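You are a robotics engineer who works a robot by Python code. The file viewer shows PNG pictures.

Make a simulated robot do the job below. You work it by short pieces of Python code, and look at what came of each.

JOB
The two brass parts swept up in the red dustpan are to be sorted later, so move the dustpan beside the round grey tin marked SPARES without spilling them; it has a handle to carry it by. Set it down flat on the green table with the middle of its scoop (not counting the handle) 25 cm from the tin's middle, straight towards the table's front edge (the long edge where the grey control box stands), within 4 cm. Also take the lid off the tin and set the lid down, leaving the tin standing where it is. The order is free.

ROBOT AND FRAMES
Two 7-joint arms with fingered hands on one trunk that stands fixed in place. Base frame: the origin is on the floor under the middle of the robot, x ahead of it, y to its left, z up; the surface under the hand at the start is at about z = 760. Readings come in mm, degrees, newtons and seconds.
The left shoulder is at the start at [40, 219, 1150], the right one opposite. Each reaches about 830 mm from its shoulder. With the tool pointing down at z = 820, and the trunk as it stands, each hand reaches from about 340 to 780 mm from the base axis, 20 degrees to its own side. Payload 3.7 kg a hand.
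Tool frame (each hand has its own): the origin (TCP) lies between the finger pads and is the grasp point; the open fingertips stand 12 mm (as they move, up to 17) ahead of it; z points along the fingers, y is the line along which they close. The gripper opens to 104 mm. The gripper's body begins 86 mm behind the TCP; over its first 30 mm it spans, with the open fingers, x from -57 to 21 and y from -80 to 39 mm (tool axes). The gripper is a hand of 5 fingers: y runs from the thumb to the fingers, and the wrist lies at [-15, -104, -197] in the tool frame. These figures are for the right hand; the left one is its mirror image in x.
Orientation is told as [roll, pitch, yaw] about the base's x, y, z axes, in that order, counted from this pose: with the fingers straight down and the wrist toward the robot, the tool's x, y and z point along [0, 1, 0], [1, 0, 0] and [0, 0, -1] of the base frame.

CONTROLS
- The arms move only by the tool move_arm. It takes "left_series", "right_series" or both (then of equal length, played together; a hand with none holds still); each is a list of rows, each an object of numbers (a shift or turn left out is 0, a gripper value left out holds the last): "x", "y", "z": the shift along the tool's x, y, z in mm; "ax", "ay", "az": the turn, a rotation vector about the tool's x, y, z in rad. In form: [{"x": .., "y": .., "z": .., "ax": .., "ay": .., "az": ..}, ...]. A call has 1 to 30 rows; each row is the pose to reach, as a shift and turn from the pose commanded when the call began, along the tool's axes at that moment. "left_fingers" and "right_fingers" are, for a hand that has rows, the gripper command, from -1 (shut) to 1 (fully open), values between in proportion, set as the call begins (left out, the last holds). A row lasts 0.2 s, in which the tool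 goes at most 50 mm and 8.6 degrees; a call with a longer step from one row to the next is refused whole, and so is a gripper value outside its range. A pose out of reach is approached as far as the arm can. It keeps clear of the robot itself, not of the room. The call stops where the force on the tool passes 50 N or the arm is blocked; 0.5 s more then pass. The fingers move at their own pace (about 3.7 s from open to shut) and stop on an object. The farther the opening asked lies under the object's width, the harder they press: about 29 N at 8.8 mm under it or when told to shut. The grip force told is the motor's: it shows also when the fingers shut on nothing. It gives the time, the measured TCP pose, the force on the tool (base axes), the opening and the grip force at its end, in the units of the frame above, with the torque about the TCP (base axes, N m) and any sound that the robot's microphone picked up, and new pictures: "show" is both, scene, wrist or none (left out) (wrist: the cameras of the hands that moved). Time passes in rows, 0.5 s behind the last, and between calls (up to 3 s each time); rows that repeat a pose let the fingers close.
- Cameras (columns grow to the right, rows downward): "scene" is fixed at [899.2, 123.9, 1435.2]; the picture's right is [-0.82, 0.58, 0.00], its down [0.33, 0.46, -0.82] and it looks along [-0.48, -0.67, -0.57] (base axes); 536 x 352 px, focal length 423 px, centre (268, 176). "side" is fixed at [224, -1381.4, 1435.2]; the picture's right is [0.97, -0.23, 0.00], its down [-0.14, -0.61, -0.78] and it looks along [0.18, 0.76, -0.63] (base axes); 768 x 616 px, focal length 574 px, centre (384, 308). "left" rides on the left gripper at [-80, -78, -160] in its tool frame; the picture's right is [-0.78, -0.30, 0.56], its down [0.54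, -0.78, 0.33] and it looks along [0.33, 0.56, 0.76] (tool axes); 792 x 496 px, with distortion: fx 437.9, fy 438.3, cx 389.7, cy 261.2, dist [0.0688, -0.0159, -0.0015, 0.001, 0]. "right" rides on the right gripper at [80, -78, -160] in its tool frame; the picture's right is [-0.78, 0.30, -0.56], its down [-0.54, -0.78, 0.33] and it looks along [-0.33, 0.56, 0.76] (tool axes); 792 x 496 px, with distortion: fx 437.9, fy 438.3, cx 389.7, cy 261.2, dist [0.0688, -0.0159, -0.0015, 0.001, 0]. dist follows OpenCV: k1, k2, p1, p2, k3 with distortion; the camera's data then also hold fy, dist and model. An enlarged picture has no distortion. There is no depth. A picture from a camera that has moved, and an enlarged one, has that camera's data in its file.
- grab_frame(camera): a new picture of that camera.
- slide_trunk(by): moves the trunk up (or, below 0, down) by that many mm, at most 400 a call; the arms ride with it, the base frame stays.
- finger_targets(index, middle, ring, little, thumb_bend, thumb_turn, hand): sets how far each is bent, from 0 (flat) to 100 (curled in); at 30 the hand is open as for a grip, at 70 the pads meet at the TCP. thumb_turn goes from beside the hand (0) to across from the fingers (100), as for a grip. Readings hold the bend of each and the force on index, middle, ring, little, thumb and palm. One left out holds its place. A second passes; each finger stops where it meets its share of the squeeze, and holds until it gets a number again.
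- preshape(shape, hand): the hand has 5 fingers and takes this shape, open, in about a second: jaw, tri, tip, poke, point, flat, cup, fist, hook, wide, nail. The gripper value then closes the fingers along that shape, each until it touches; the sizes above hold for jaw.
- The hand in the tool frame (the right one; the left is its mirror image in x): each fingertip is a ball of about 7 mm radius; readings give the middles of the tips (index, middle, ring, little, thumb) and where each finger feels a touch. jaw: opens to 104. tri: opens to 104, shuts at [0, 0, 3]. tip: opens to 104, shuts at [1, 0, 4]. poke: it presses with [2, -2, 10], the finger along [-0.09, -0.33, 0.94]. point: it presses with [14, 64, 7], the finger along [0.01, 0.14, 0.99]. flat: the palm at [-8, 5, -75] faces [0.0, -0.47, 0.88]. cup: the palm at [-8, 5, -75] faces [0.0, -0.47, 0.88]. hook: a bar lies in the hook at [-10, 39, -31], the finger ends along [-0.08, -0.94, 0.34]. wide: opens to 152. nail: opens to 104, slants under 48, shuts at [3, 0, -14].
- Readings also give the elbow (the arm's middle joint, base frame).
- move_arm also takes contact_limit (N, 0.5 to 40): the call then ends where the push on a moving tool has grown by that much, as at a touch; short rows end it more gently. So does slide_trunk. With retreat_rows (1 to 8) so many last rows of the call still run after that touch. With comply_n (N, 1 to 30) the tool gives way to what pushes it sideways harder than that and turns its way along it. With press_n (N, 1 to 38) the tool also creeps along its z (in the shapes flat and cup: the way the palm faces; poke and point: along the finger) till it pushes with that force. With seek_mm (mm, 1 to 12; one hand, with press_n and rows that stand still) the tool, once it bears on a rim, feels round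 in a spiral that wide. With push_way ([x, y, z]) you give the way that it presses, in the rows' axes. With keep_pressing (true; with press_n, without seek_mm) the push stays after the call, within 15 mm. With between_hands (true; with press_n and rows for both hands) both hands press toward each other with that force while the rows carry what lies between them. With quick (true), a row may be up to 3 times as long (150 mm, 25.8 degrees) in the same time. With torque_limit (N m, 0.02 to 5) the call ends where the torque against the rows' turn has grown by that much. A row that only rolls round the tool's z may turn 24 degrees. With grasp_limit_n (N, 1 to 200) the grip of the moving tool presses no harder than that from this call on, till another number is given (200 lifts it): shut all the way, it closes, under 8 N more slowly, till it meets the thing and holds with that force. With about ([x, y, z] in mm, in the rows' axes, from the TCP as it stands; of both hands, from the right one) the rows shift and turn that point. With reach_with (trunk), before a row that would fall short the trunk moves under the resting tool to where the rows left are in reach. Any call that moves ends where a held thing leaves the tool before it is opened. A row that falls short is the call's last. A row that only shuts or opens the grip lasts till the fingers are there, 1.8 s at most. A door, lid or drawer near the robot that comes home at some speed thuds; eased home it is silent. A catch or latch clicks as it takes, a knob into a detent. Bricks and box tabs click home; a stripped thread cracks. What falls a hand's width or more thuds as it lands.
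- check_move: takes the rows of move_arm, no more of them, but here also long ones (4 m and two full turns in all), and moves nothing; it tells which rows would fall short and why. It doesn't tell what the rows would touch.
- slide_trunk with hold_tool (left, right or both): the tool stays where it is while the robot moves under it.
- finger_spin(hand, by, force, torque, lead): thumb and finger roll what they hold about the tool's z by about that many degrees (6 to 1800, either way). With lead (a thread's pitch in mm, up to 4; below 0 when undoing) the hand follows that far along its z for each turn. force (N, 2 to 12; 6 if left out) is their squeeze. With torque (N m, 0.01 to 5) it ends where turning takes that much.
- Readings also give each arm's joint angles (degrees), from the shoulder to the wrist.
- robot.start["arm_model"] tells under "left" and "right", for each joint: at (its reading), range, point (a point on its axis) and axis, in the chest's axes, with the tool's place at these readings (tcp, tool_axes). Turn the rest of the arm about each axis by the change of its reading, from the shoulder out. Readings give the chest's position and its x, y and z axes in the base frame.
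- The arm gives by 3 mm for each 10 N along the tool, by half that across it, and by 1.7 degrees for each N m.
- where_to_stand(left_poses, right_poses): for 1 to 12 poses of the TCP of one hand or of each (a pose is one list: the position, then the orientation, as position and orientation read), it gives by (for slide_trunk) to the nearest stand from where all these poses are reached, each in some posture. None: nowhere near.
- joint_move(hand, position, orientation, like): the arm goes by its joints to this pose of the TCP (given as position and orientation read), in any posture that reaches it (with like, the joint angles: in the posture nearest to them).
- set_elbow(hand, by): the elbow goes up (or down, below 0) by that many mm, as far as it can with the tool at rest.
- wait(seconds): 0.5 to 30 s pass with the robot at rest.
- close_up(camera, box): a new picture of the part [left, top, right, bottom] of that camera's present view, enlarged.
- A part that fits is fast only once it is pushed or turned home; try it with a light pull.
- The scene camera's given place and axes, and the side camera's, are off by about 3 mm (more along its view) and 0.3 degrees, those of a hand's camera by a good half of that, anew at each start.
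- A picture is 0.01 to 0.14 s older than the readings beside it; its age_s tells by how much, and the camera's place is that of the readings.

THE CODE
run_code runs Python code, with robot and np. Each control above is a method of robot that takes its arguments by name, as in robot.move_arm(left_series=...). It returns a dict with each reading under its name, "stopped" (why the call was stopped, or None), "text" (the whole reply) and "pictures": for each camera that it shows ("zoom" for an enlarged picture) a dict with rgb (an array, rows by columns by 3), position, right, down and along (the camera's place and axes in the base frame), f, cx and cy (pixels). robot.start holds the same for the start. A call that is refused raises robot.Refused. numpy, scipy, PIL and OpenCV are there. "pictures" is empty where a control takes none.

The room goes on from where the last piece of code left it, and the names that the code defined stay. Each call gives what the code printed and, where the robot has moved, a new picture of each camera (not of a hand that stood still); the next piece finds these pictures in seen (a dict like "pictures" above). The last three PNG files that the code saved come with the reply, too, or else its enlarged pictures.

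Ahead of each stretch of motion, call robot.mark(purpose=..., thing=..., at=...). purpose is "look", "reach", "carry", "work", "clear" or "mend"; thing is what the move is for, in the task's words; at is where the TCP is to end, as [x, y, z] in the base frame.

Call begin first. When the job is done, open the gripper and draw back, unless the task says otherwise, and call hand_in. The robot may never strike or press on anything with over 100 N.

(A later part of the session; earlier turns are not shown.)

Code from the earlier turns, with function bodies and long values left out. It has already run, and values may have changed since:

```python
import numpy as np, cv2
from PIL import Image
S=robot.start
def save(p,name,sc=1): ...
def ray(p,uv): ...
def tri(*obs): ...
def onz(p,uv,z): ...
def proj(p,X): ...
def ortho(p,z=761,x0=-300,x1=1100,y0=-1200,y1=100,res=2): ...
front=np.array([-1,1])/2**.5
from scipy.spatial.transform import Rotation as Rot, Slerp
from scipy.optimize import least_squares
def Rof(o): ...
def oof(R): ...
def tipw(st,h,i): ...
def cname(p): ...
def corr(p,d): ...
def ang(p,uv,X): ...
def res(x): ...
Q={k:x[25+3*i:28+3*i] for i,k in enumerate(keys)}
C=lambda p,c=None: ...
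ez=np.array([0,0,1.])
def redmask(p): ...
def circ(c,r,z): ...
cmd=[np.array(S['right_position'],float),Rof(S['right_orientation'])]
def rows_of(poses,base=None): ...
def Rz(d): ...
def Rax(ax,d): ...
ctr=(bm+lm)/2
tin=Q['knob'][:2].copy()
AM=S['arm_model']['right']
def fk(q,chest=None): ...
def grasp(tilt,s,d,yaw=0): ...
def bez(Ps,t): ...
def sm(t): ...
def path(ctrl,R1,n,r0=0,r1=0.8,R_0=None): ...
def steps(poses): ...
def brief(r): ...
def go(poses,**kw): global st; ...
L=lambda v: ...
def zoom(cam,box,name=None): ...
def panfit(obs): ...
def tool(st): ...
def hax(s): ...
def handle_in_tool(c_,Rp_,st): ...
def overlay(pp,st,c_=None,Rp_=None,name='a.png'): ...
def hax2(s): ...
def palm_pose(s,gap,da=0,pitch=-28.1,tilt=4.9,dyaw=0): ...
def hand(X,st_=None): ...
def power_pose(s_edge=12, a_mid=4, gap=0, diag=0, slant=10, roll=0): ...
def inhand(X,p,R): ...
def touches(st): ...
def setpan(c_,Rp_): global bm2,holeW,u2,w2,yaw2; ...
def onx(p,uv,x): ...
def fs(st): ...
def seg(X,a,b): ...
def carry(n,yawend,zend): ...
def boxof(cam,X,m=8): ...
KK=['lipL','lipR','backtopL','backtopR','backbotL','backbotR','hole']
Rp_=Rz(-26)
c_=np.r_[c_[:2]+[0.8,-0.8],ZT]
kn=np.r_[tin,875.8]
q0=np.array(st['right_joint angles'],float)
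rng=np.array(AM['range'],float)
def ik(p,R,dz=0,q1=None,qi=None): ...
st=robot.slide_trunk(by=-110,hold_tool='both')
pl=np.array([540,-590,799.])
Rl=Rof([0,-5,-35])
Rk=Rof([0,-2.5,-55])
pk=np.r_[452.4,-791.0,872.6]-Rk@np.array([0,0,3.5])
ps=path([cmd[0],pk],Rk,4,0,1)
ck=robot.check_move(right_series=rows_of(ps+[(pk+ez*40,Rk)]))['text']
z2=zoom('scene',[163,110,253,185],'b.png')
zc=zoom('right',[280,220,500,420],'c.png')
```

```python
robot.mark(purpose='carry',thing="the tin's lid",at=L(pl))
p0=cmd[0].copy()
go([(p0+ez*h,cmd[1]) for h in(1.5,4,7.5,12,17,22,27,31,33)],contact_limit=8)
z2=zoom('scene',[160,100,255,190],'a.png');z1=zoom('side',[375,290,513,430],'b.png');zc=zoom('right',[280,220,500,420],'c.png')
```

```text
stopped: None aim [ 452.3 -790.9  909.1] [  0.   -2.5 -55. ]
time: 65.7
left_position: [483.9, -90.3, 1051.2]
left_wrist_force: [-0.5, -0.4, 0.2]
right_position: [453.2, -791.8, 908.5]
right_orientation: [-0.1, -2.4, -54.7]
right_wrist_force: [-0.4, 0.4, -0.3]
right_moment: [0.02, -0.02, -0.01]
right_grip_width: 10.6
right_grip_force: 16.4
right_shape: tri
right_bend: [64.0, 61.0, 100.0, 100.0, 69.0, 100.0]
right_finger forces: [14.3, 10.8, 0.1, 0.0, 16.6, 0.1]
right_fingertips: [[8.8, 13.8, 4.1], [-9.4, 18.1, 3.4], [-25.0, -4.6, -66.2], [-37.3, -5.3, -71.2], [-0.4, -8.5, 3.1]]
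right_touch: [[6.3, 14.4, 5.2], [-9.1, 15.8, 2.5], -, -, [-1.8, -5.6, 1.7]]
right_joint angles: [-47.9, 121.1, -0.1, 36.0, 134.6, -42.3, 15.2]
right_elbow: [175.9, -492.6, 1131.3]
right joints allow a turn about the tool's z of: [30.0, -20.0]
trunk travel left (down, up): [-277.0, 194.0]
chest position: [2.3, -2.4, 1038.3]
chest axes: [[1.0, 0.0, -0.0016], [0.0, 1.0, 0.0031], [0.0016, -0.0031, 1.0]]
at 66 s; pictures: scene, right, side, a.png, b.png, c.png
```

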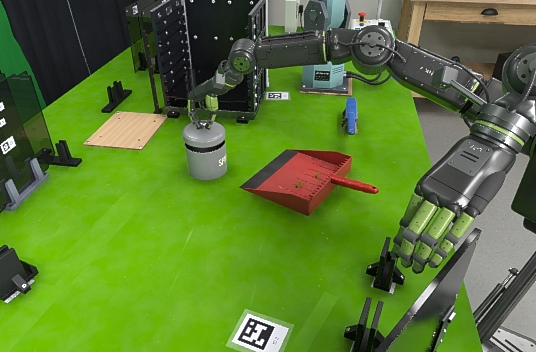

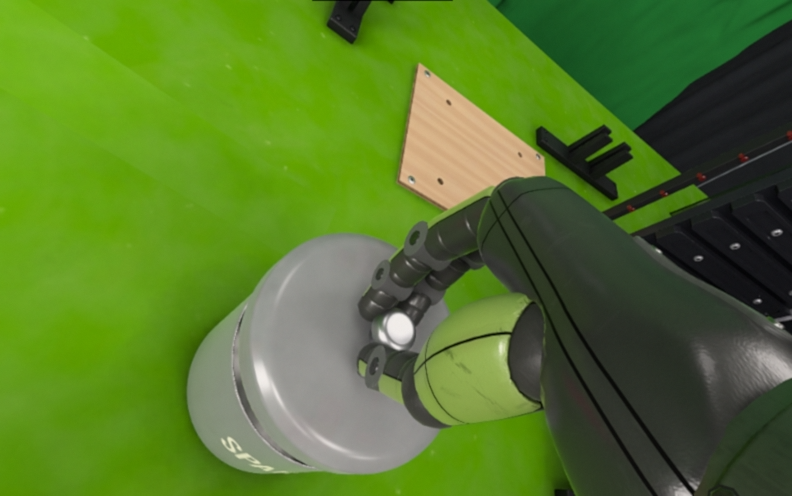

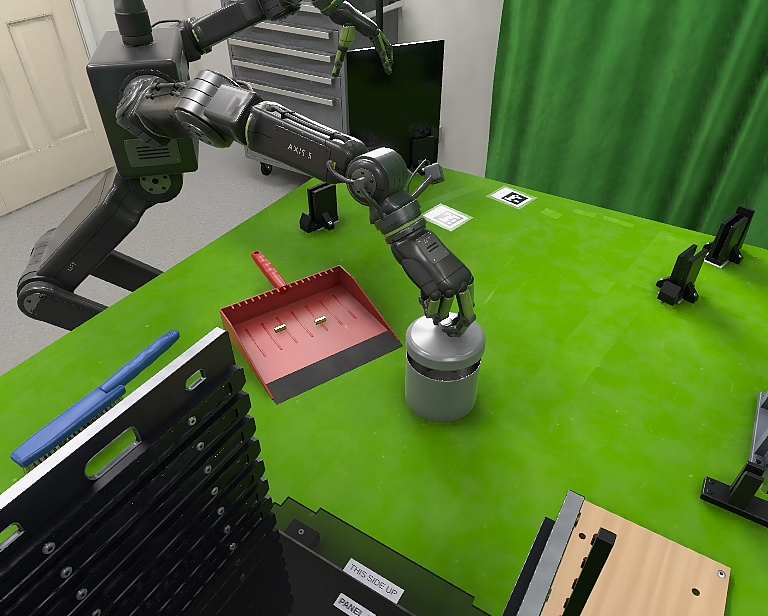

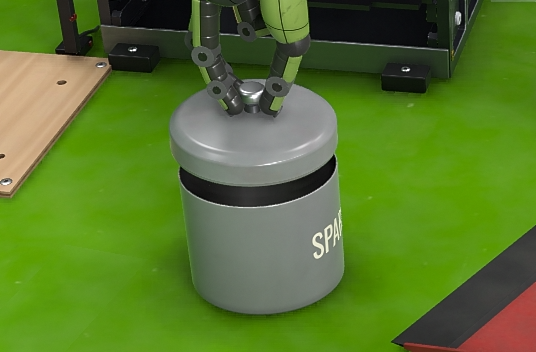

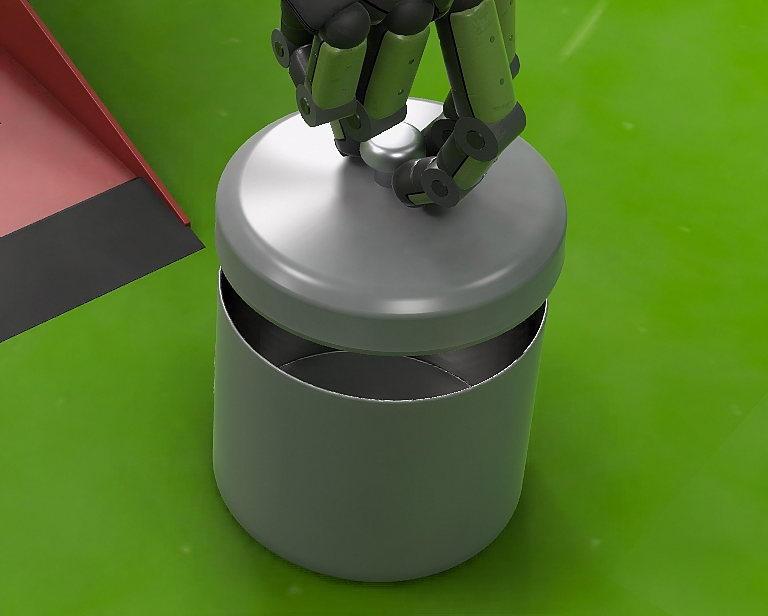

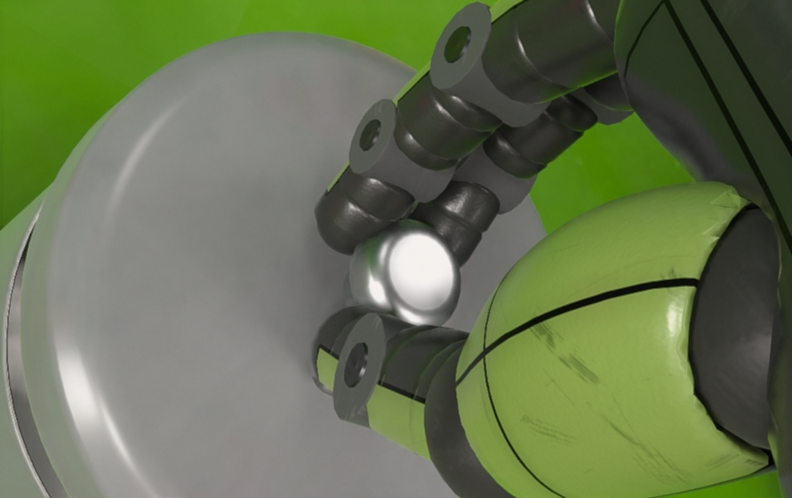

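```python
Rl=Rof([0,-2.5,-35]);pl=np.array([540,-590,798.5])
ps=path([cmd[0],cmd[0]+[25,65,18],pl+[-5,-15,130],pl+ez*70,pl+ez*8],Rl,15,0,0.8);print(steps(ps))
print([(round(float(np.linalg.norm(p[:2]-tin))),round(float(p[2]-37.5))) for p,R in ps])
ck=robot.check_move(right_series=rows_of(ps+[(pl-ez*3,Rl)]))['text'];print(ck);assert ck.startswith('every')
robot.mark(purpose='carry',thing="the tin's lid",at=L(pl))
go(ps)
if not st['stopped'] and np.linalg.norm(np.array(st['right_position'])-ps[-1][0])<4:
    p0=cmd[0].copy();h=st['right_position'][2]-798.0
    go([(p0-ez*h*k,Rl) for k in(0.3,0.55,0.75,0.9,1.0)],contact_limit=2.5)
Xl=np.vstack([circ(pl,65,761),circ(pl,30,850)])
z2=zoom('scene',boxof('scene',Xl),'a.png');z1=zoom('side',boxof('side',Xl),'b.png')
```

```text
(np.float64(28.556395910580157), np.float64(2.476851851851854))
[(4, 872), (14, 875), (30, 877), (50, 880), (74, 881), (100, 880), (128, 877), (156, 869), (181, 857), (200, 839), (212, 818), (217, 799), (219, 783), (219, 773), (220, 769)]
every row is in reach
right fingertips at the last pose, as now bent (base frame): [[556.0, -591.0, 791.0], [550.0, -608.0, 791.0], [519.0, -606.0, 860.0], [512.0, -616.0, 865.0], [533.0, -586.0, 791.0]]
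stopped: None aim [ 540.  -590.   806.5] [  0.   -2.5 -35. ]
time: 68.9
left_position: [483.9, -90.4, 1051.2]
left_wrist_force: [0.3, -0.1, -0.7]
right_position: [539.2, -588.6, 805.2]
right_orientation: [0.1, -2.4, -34.9]
right_wrist_force: [-0.2, 0.9, 0.0]
right_moment: [0.02, 0.03, -0.01]
right_grip_width: 10.9
right_grip_force: 16.0
right_shape: tri
right_bend: [64.0, 61.0, 100.0, 100.0, 69.0, 100.0]
right_finger forces: [13.3, 8.3, 0.0, 0.1, 17.1, 0.0]
right_fingertips: [[8.8, 13.8, 4.1], [-10.2, 18.8, 4.4], [-25.0, -4.6, -66.2], [-37.3, -5.3, -71.2], [-0.4, -8.5, 3.1]]
right_touch: [[5.1, 13.0, 5.2], [-9.9, 16.1, 2.3], -, -, [-1.2, -5.7, 2.2]]
right_joint angles: [-48.4, 139.3, -12.3, 75.3, 125.2, -10.6, 40.8]
right_elbow: [231.9, -429.8, 1182.1]
right joints allow a turn about the tool's z of: [70.0, -50.0]
trunk travel left (down, up): [-277.0, 194.0]
chest position: [2.0, -2.3, 1039.3]
chest axes: [[1.0, 0.0, -0.0021], [0.0, 1.0, 0.0025], [0.0021, -0.0025, 1.0]]
stopped: stopped in row 5 (right hand): the force on the tool changed by as much as was asked; the commanded pose now lies on the row's line, as far along as the tool got aim [ 540.  -590.   799.3] [  0.   -2.5 -35. ]
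time: 70.4
left_position: [483.8, -90.4, 1051.1]
left_wrist_force: [-0.4, 0.7, -0.4]
right_position: [539.7, -590.3, 800.8]
right_orientation: [0.0, -2.4, -34.9]
right_wrist_force: [0.2, 1.4, 0.0]
right_moment: [0.04, 0.05, -0.03]
right_grip_width: 10.9
right_grip_force: 16.2
right_shape: tri
right_bend: [64.0, 61.0, 100.0, 100.0, 69.0, 100.0]
right_finger forces: [13.2, 8.6, 0.0, 0.1, 18.0, 0.0]
right_fingertips: [[8.8, 13.8, 4.1], [-10.2, 18.8, 4.4], [-25.0, -4.6, -66.2], [-37.3, -5.3, -71.2], [-0.4, -8.5, 3.1]]
right_touch: [[5.1, 14.4, 4.7], [-9.1, 15.8, 1.1], -, -, [-1.0, -6.4, 3.7]]
right_joint angles: [-49.4, 139.0, -11.5, 74.6, 125.1, -10.6, 40.8]
right_elbow: [233.6, -434.3, 1178.7]
right joints allow a turn about the tool's z of: [60.0, -50.0]
trunk travel left (down, up): [-276.0, 195.0]
chest position: [1.9, -2.2, 1039.3]
chest axes: [[1.0, 0.0, -0.0019], [0.0, 1.0, 0.0024], [0.0019, -0.0024, 1.0]]
stopped in row 5 (right hand): the force on the tool changed by as much as was asked; the commanded pose now lies on the row's line, as far along as the tool got
at 70 s; pictures: scene, right, side, a.png, b.png
```

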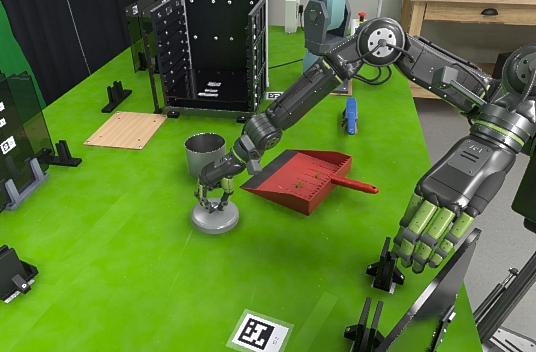

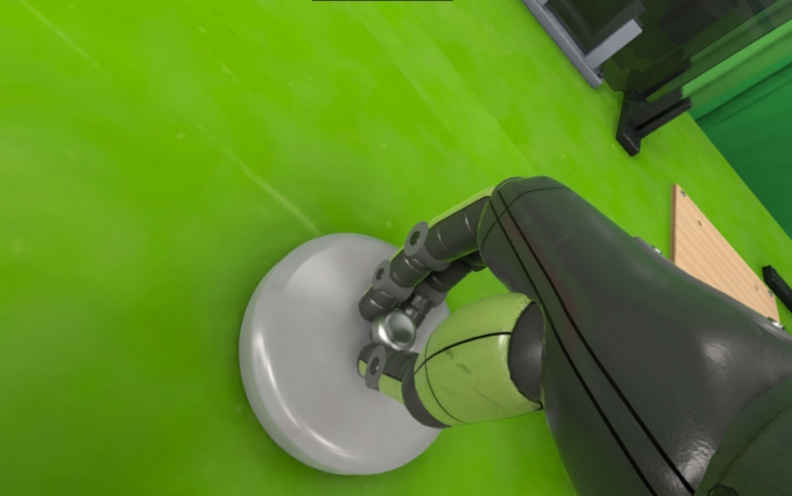

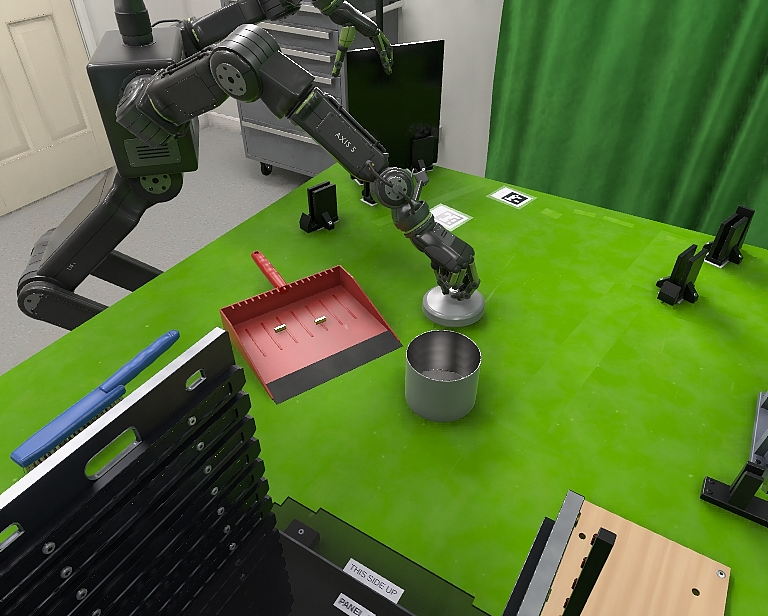

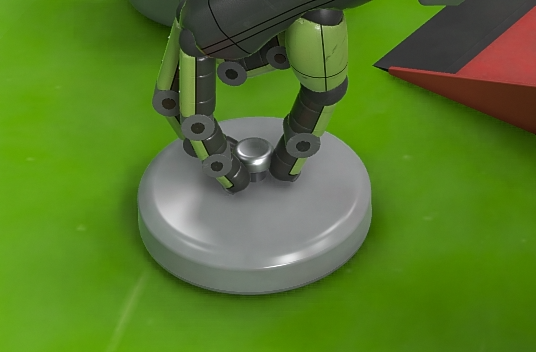

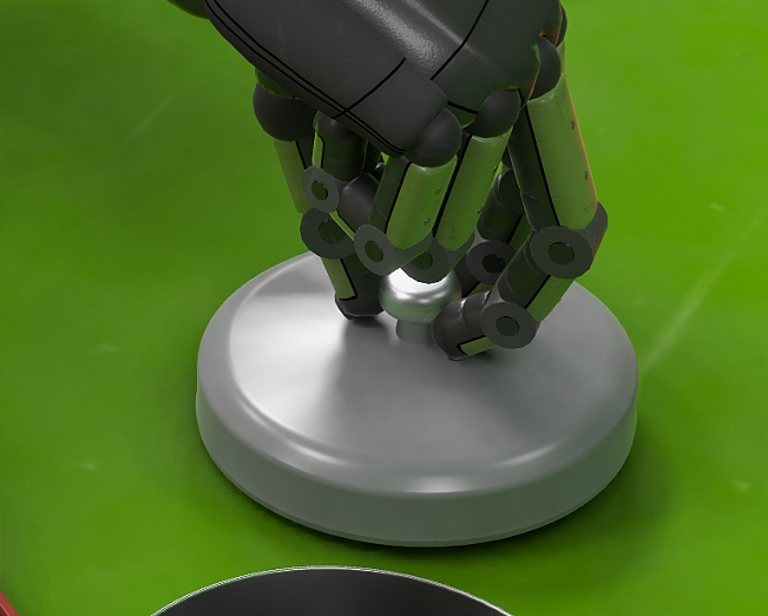

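```python
print('knob now',tri((z2,(253,151)),(z1,(418,293))))
cmd[:]=list(tool(st));p0=cmd[0].copy();pe=np.array([515,-555,975.])
ps=path([p0,p0+ez*90,pe],Rl,10)
ck=robot.check_move(right_series=rows_of(ps))['text'];print(ck);assert ck.startswith('every')
robot.mark(purpose='clear',thing="the tin's lid",at=L(pe))
go([(p0,cmd[1])]*5+ps,right_fingers=1)
Xp=np.array([c_+Rp_@(Q[k]-ctr) for k in KK])
za=zoom('scene',boxof('scene',Xp),'a.png');zb=zoom('side',boxof('side',Xp),'b.png')
z1=zoom('side',[380,275,530,430]);z2=zoom('scene',[160,120,270,245])
im=np.zeros((616,1304,3),np.uint8);im[:,:768]=z1['rgb'];im[:352,768:]=z2['rgb'];Image.fromarray(im).save('c.png')
```

```text
knob now (array([ 542.6, -597.6,  803.5]), array([0.2, 0.2]))
every row is in reach
right fingertips at the last pose, as now bent (base frame): [[532.0, -555.0, 971.0], [525.0, -574.0, 972.0], [494.0, -571.0, 1041.0], [487.0, -580.0, 1046.0], [508.0, -550.0, 972.0]]
stopped: None aim [ 515. -555.  975.] [  0.   -2.5 -35. ]
time: 76.0
left_position: [483.9, -90.3, 1051.0]
left_wrist_force: [0.3, 0.2, -0.3]
right_position: [515.2, -552.9, 975.0]
right_orientation: [0.2, -2.5, -34.9]
right_wrist_force: [0.0, 0.3, 0.0]
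right_moment: [0.0, 0.03, -0.06]
right_grip_width: 95.4
right_grip_force: 0.1
right_shape: tri
right_bend: [30.0, 30.0, 95.0, 96.0, 35.0, 97.0]
right_finger forces: [0.0, 0.0, 0.1, 0.0, 0.1, 0.0]
right_fingertips: [[8.6, 59.0, 2.8], [-8.9, 58.8, 3.6], [-25.2, -6.8, -55.1], [-35.9, -7.7, -62.2], [0.0, -58.9, 1.3]]
right_joint angles: [-19.2, 133.4, -2.6, 83.3, 108.4, -40.8, 43.5]
right_elbow: [128.6, -450.9, 1237.5]
right joints allow a turn about the tool's z of: [100.0, -90.0]
trunk travel left (down, up): [-276.0, 195.0]
chest position: [1.5, -2.1, 1039.2]
chest axes: [[1.0, 0.0, -0.0015], [0.0, 1.0, 0.0023], [0.0015, -0.0023, 1.0]]
at 77 s; pictures: scene, right, side, a.png, b.png, c.png
```

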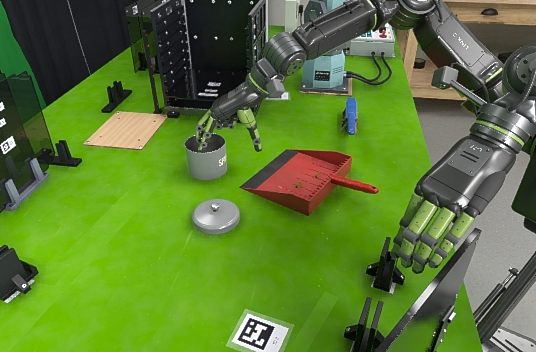

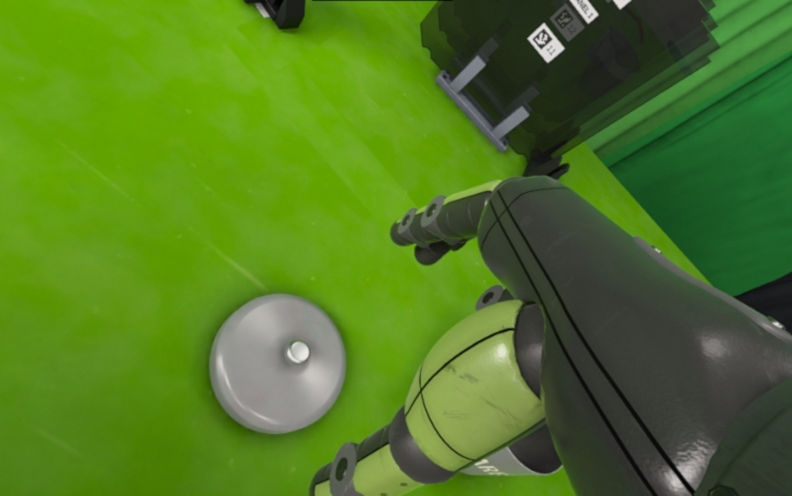

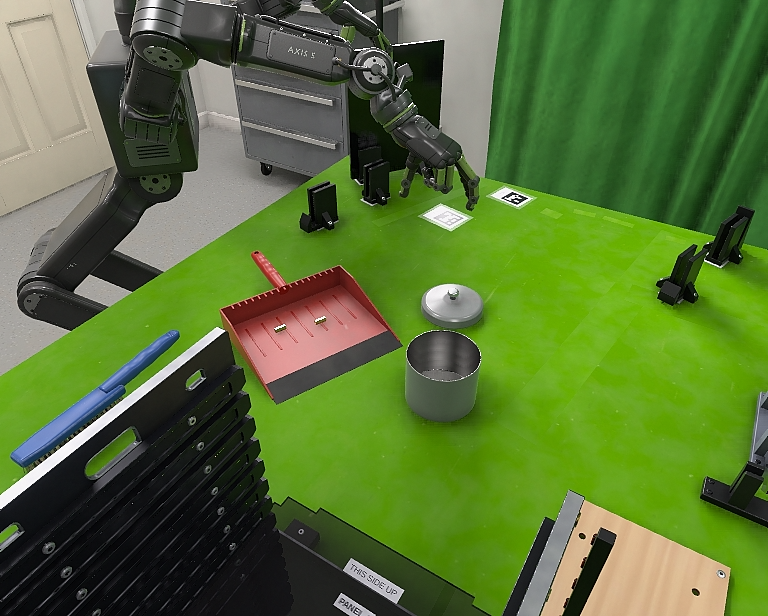

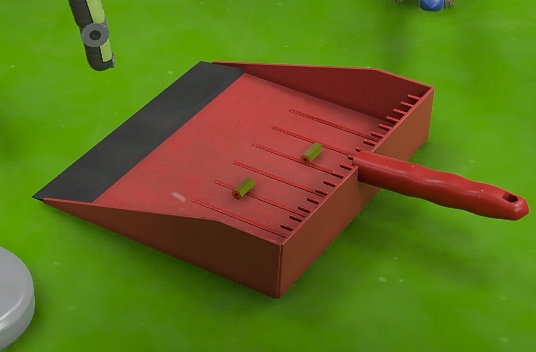

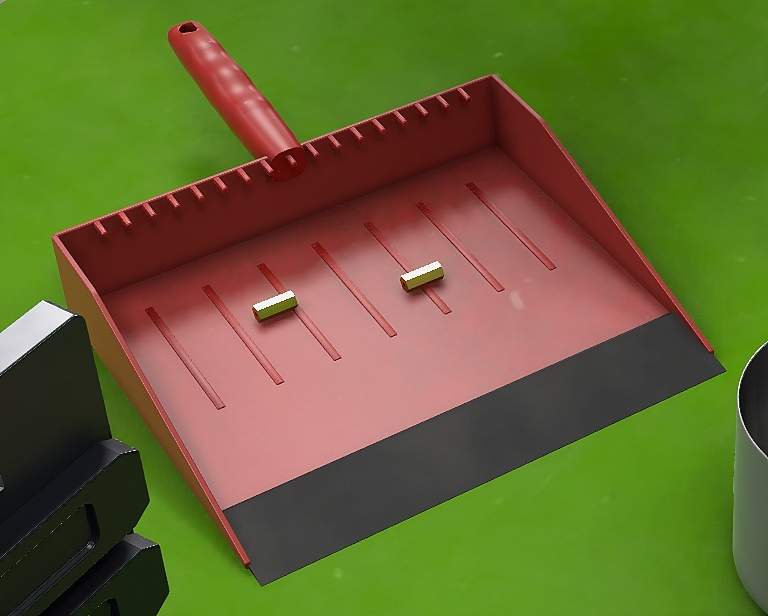

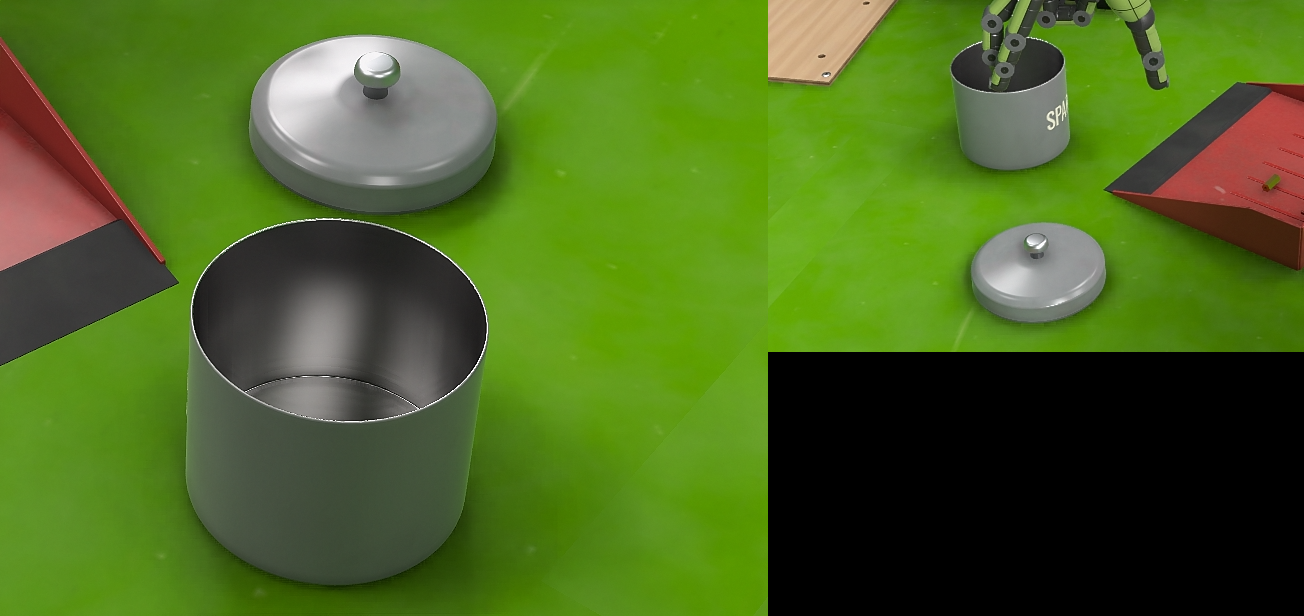

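```python
cf,Rf=panfit([('lipL',za,(32,197)),('lipR',za,(200,61)),('backtopL',za,(282,243)),('backbotL',za,(278,298)),('backtopR',za,(434,87)),('hole',za,(510,197)),('lipL',zb,(726,371)),('lipR',zb,(262,586)),('backtopL',zb,(494,73)),('backtopR',zb,(53,235)),('hole',zb,(188,28))])
t2,e=tri((z1,(339.5,320)),(z2,(1008-768,64.5)));print('tin',t2,e,'moved',np.linalg.norm(t2[:2]-tin))
d=cf[:2]-t2[:2];print('towards front',d@front,'sideways',d@np.array([1,1])/2**.5,'error',np.linalg.norm(d-250*front))
```

```text
centre [ 277.  -615.9  760.8] roll,pitch(lip down +),yaw [ -0.1   0.1 -26.1] max res 1.1 corner z [761.0, 760.6, 761.0, 760.7]
tin [ 454.  -800.   849.1] [0.4 0.4] moved 8.738533209674111
towards front 255.3628097896626 sideways 5.0387476514357274 error 7.358580483690496
at 77 s; pictures: none, as the robot has not moved
```

Request:
hand_in()

```text
Handed in.
```

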